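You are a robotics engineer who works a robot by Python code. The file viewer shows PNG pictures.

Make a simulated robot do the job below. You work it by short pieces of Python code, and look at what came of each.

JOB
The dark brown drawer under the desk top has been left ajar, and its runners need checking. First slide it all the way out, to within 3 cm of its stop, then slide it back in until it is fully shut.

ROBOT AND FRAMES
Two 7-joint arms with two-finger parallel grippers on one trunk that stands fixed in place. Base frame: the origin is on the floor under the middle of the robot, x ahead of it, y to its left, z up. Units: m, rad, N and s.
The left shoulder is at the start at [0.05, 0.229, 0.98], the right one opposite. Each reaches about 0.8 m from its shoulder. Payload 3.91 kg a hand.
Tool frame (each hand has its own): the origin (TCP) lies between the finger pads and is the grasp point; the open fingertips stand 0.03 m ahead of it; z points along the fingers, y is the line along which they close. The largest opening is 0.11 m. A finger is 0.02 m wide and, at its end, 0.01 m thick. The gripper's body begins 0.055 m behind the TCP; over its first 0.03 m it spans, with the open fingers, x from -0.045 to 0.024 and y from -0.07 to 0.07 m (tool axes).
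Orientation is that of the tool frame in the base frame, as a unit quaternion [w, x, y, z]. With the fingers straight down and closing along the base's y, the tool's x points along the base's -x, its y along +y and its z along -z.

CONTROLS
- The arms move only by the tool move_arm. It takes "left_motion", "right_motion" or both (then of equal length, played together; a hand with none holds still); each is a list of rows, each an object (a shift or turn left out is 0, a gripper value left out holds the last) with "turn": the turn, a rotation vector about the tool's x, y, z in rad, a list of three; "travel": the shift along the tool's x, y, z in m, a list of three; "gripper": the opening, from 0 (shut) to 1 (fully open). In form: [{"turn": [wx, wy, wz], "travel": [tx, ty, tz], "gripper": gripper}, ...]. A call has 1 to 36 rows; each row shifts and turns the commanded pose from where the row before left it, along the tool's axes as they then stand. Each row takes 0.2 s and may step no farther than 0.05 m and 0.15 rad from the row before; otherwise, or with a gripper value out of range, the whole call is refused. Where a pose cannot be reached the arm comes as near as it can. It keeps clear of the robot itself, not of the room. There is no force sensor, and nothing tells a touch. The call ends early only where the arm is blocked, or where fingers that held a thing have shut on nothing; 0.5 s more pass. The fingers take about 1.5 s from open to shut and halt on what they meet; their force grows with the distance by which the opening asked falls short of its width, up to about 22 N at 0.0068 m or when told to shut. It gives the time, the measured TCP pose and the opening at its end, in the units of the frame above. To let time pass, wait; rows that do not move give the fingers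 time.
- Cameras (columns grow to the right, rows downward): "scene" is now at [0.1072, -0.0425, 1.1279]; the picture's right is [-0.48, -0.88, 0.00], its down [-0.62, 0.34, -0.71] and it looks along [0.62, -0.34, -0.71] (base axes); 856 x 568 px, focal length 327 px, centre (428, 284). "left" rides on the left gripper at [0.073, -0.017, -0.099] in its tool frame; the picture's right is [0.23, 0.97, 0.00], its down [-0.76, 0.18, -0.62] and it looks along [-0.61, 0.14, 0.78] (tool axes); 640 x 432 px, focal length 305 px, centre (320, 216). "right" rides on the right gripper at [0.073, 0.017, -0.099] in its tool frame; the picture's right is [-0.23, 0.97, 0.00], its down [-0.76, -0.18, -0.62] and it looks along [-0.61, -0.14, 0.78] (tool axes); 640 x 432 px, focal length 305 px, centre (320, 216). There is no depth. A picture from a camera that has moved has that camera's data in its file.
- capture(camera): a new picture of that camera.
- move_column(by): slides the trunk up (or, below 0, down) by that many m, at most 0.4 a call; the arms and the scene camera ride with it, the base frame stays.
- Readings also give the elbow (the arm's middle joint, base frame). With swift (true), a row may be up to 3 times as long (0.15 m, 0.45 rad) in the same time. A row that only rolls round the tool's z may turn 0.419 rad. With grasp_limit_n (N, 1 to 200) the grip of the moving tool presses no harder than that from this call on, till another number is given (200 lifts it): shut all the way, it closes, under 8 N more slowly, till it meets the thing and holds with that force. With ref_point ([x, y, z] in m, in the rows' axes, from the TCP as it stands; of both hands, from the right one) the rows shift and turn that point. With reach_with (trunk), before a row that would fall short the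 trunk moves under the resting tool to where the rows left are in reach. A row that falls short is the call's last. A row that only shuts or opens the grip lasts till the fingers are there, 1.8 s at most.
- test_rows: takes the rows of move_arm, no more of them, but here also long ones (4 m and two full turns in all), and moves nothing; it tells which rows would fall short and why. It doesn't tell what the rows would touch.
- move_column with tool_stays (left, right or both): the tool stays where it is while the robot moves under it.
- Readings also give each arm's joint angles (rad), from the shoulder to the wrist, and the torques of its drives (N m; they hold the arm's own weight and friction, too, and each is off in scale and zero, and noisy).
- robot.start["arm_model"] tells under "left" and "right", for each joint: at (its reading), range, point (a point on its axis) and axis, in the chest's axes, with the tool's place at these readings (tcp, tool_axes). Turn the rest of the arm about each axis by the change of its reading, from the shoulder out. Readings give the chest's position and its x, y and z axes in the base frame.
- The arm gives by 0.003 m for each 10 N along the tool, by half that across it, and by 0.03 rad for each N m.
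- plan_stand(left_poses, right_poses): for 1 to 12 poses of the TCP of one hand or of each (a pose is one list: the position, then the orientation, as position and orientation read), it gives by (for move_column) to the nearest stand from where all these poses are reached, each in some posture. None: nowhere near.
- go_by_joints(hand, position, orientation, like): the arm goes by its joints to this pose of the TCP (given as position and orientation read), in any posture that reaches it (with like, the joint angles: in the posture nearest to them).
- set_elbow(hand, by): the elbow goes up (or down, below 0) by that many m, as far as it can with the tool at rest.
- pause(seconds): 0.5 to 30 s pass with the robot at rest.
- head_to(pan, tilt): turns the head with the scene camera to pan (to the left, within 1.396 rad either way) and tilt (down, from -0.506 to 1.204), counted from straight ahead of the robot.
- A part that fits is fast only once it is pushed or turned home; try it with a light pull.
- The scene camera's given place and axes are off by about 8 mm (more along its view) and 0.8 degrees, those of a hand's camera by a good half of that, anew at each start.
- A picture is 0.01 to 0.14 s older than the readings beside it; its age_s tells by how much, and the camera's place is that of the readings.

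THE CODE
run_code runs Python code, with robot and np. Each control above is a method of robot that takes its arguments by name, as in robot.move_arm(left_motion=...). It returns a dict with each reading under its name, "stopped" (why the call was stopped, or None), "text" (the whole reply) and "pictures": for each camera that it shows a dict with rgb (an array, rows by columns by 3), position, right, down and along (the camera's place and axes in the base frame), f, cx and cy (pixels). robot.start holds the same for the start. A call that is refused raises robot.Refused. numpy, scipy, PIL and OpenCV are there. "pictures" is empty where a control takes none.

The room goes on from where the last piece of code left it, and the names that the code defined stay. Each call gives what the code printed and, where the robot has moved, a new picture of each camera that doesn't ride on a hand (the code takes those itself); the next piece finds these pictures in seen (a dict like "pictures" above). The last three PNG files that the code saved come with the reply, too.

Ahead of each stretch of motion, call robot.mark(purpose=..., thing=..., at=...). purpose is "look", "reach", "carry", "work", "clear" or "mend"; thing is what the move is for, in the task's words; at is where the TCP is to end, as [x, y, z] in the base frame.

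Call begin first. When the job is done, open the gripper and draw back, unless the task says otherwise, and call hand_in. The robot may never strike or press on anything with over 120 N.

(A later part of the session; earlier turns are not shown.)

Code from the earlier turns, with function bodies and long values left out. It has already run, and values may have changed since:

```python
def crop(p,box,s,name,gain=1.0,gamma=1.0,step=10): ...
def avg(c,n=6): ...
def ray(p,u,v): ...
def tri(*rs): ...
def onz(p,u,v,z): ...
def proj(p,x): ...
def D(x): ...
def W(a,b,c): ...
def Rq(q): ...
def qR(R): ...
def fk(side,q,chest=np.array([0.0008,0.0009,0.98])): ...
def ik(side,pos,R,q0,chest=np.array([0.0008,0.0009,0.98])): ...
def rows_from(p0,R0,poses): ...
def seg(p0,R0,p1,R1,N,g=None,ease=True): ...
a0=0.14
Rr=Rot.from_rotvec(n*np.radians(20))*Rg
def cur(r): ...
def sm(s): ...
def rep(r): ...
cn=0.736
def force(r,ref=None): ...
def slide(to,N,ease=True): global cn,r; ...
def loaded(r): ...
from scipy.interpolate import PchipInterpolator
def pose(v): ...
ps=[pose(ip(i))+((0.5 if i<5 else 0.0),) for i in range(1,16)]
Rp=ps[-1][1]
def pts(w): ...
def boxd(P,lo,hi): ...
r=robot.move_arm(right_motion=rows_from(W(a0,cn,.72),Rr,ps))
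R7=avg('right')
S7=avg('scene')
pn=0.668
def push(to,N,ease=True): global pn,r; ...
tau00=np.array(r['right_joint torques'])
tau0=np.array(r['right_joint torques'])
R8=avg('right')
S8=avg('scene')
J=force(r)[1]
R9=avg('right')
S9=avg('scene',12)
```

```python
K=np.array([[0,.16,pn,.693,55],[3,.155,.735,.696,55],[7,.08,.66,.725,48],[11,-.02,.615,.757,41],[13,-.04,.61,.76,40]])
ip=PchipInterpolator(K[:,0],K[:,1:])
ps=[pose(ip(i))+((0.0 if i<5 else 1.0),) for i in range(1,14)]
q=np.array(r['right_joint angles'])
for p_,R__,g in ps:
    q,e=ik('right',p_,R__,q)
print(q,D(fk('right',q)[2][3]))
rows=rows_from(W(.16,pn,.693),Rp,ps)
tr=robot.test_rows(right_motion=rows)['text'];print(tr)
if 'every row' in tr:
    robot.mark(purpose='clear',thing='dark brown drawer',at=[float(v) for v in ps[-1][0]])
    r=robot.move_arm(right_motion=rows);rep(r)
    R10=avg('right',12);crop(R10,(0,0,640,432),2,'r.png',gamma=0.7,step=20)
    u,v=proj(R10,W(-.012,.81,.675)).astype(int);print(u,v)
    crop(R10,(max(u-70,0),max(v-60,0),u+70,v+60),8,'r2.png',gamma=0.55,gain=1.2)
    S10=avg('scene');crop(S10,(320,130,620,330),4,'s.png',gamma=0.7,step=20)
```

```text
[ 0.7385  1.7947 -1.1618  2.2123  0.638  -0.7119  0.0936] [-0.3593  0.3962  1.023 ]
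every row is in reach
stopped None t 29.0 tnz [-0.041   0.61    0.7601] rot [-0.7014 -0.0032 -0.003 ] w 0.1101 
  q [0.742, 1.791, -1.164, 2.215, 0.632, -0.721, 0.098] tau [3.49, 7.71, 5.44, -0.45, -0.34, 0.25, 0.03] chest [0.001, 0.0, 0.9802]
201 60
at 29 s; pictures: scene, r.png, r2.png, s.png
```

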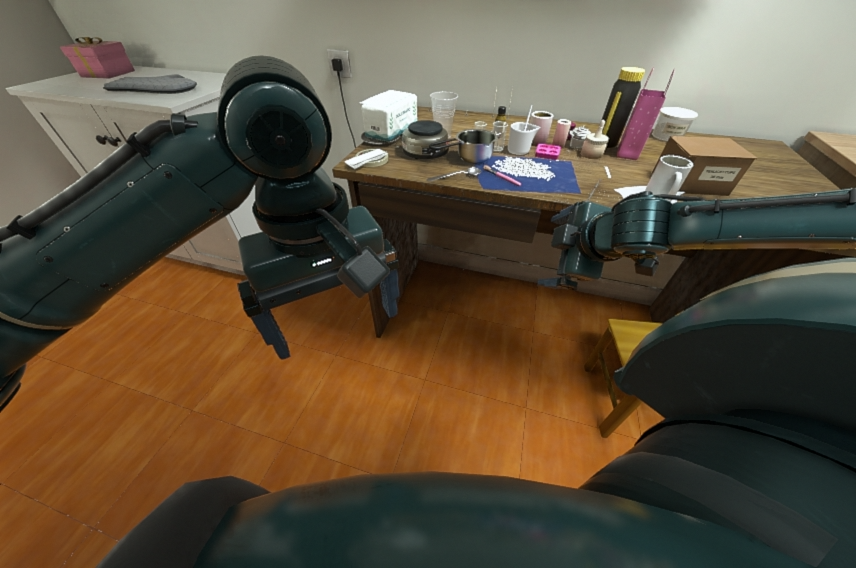

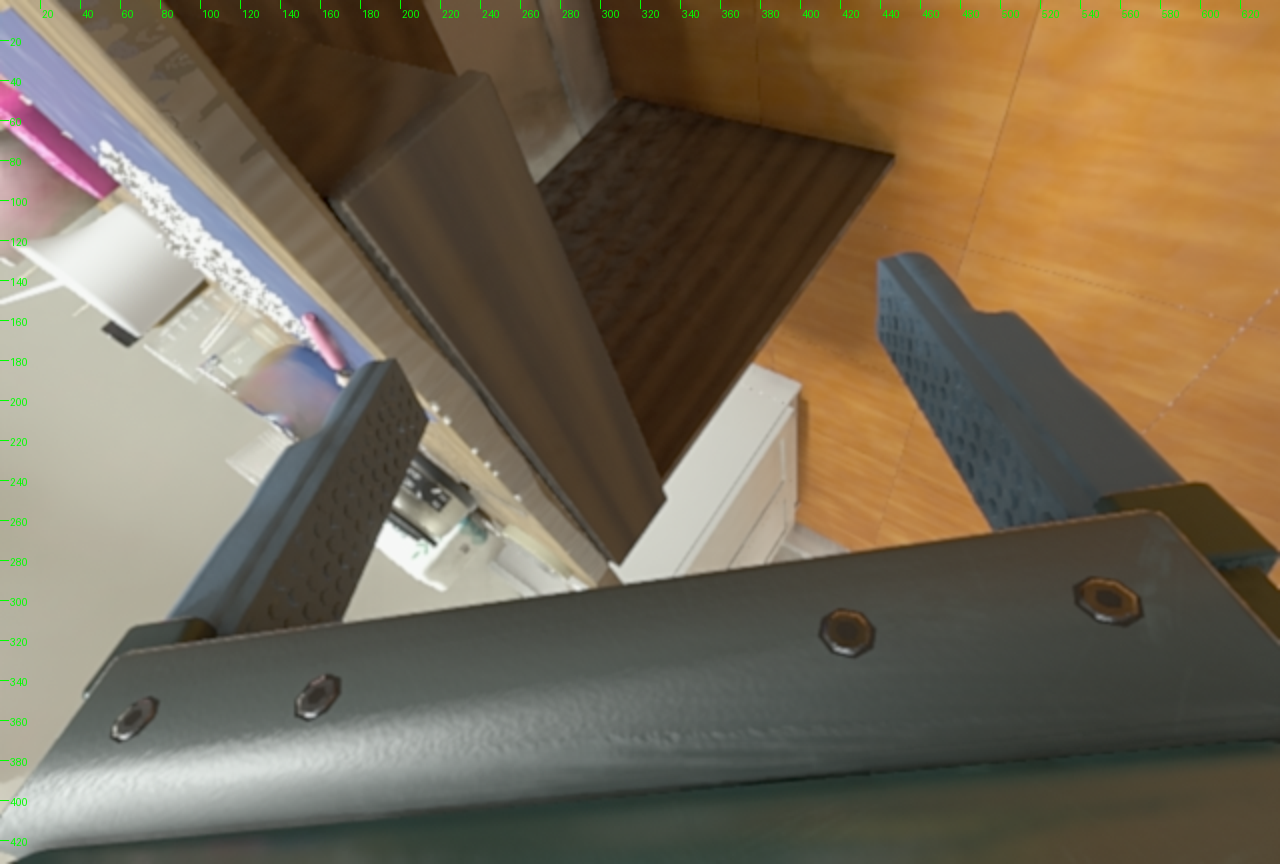

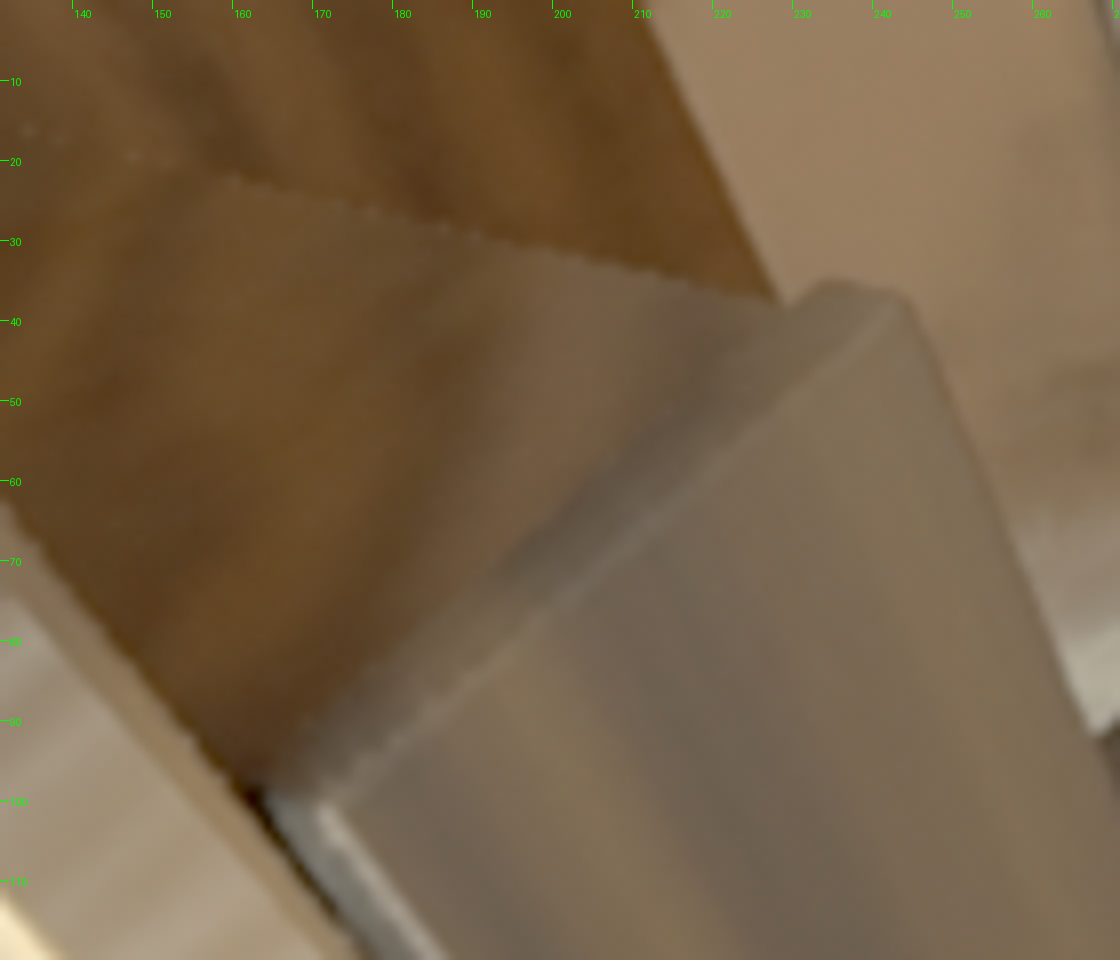

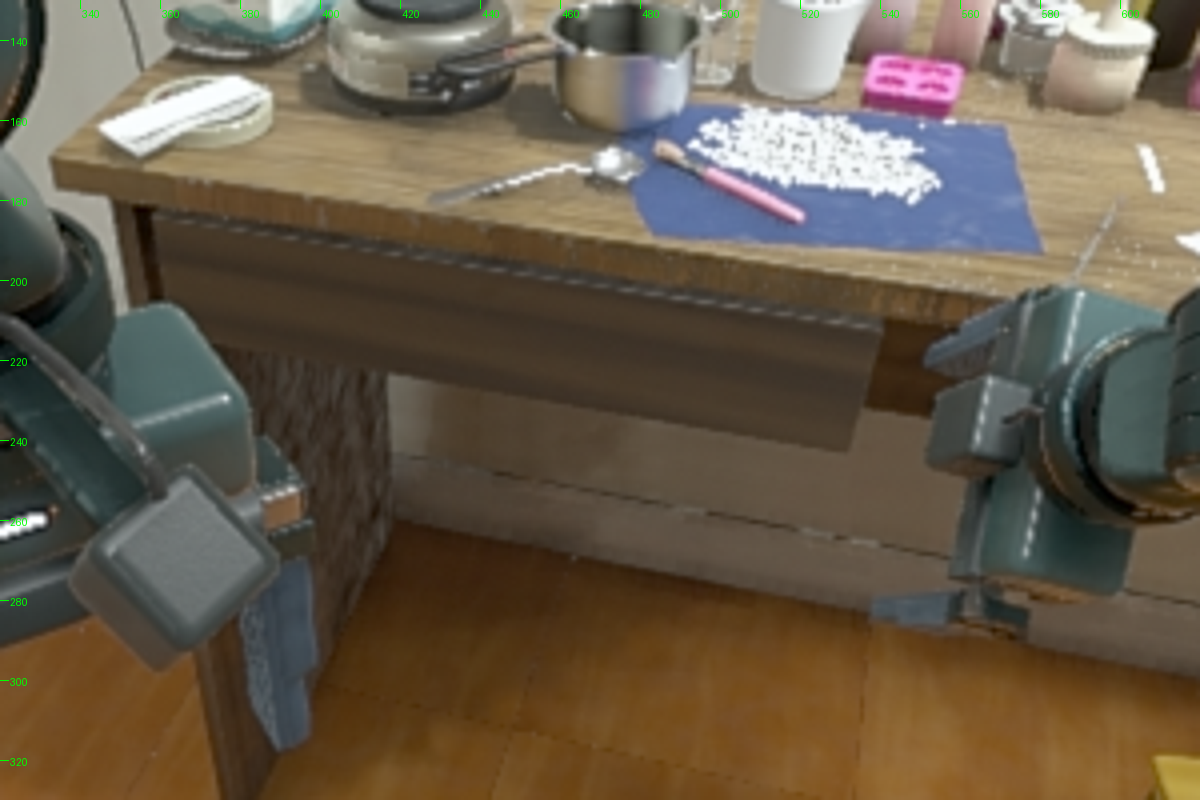

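Request:
hand_in()

```text
Handed in.
```

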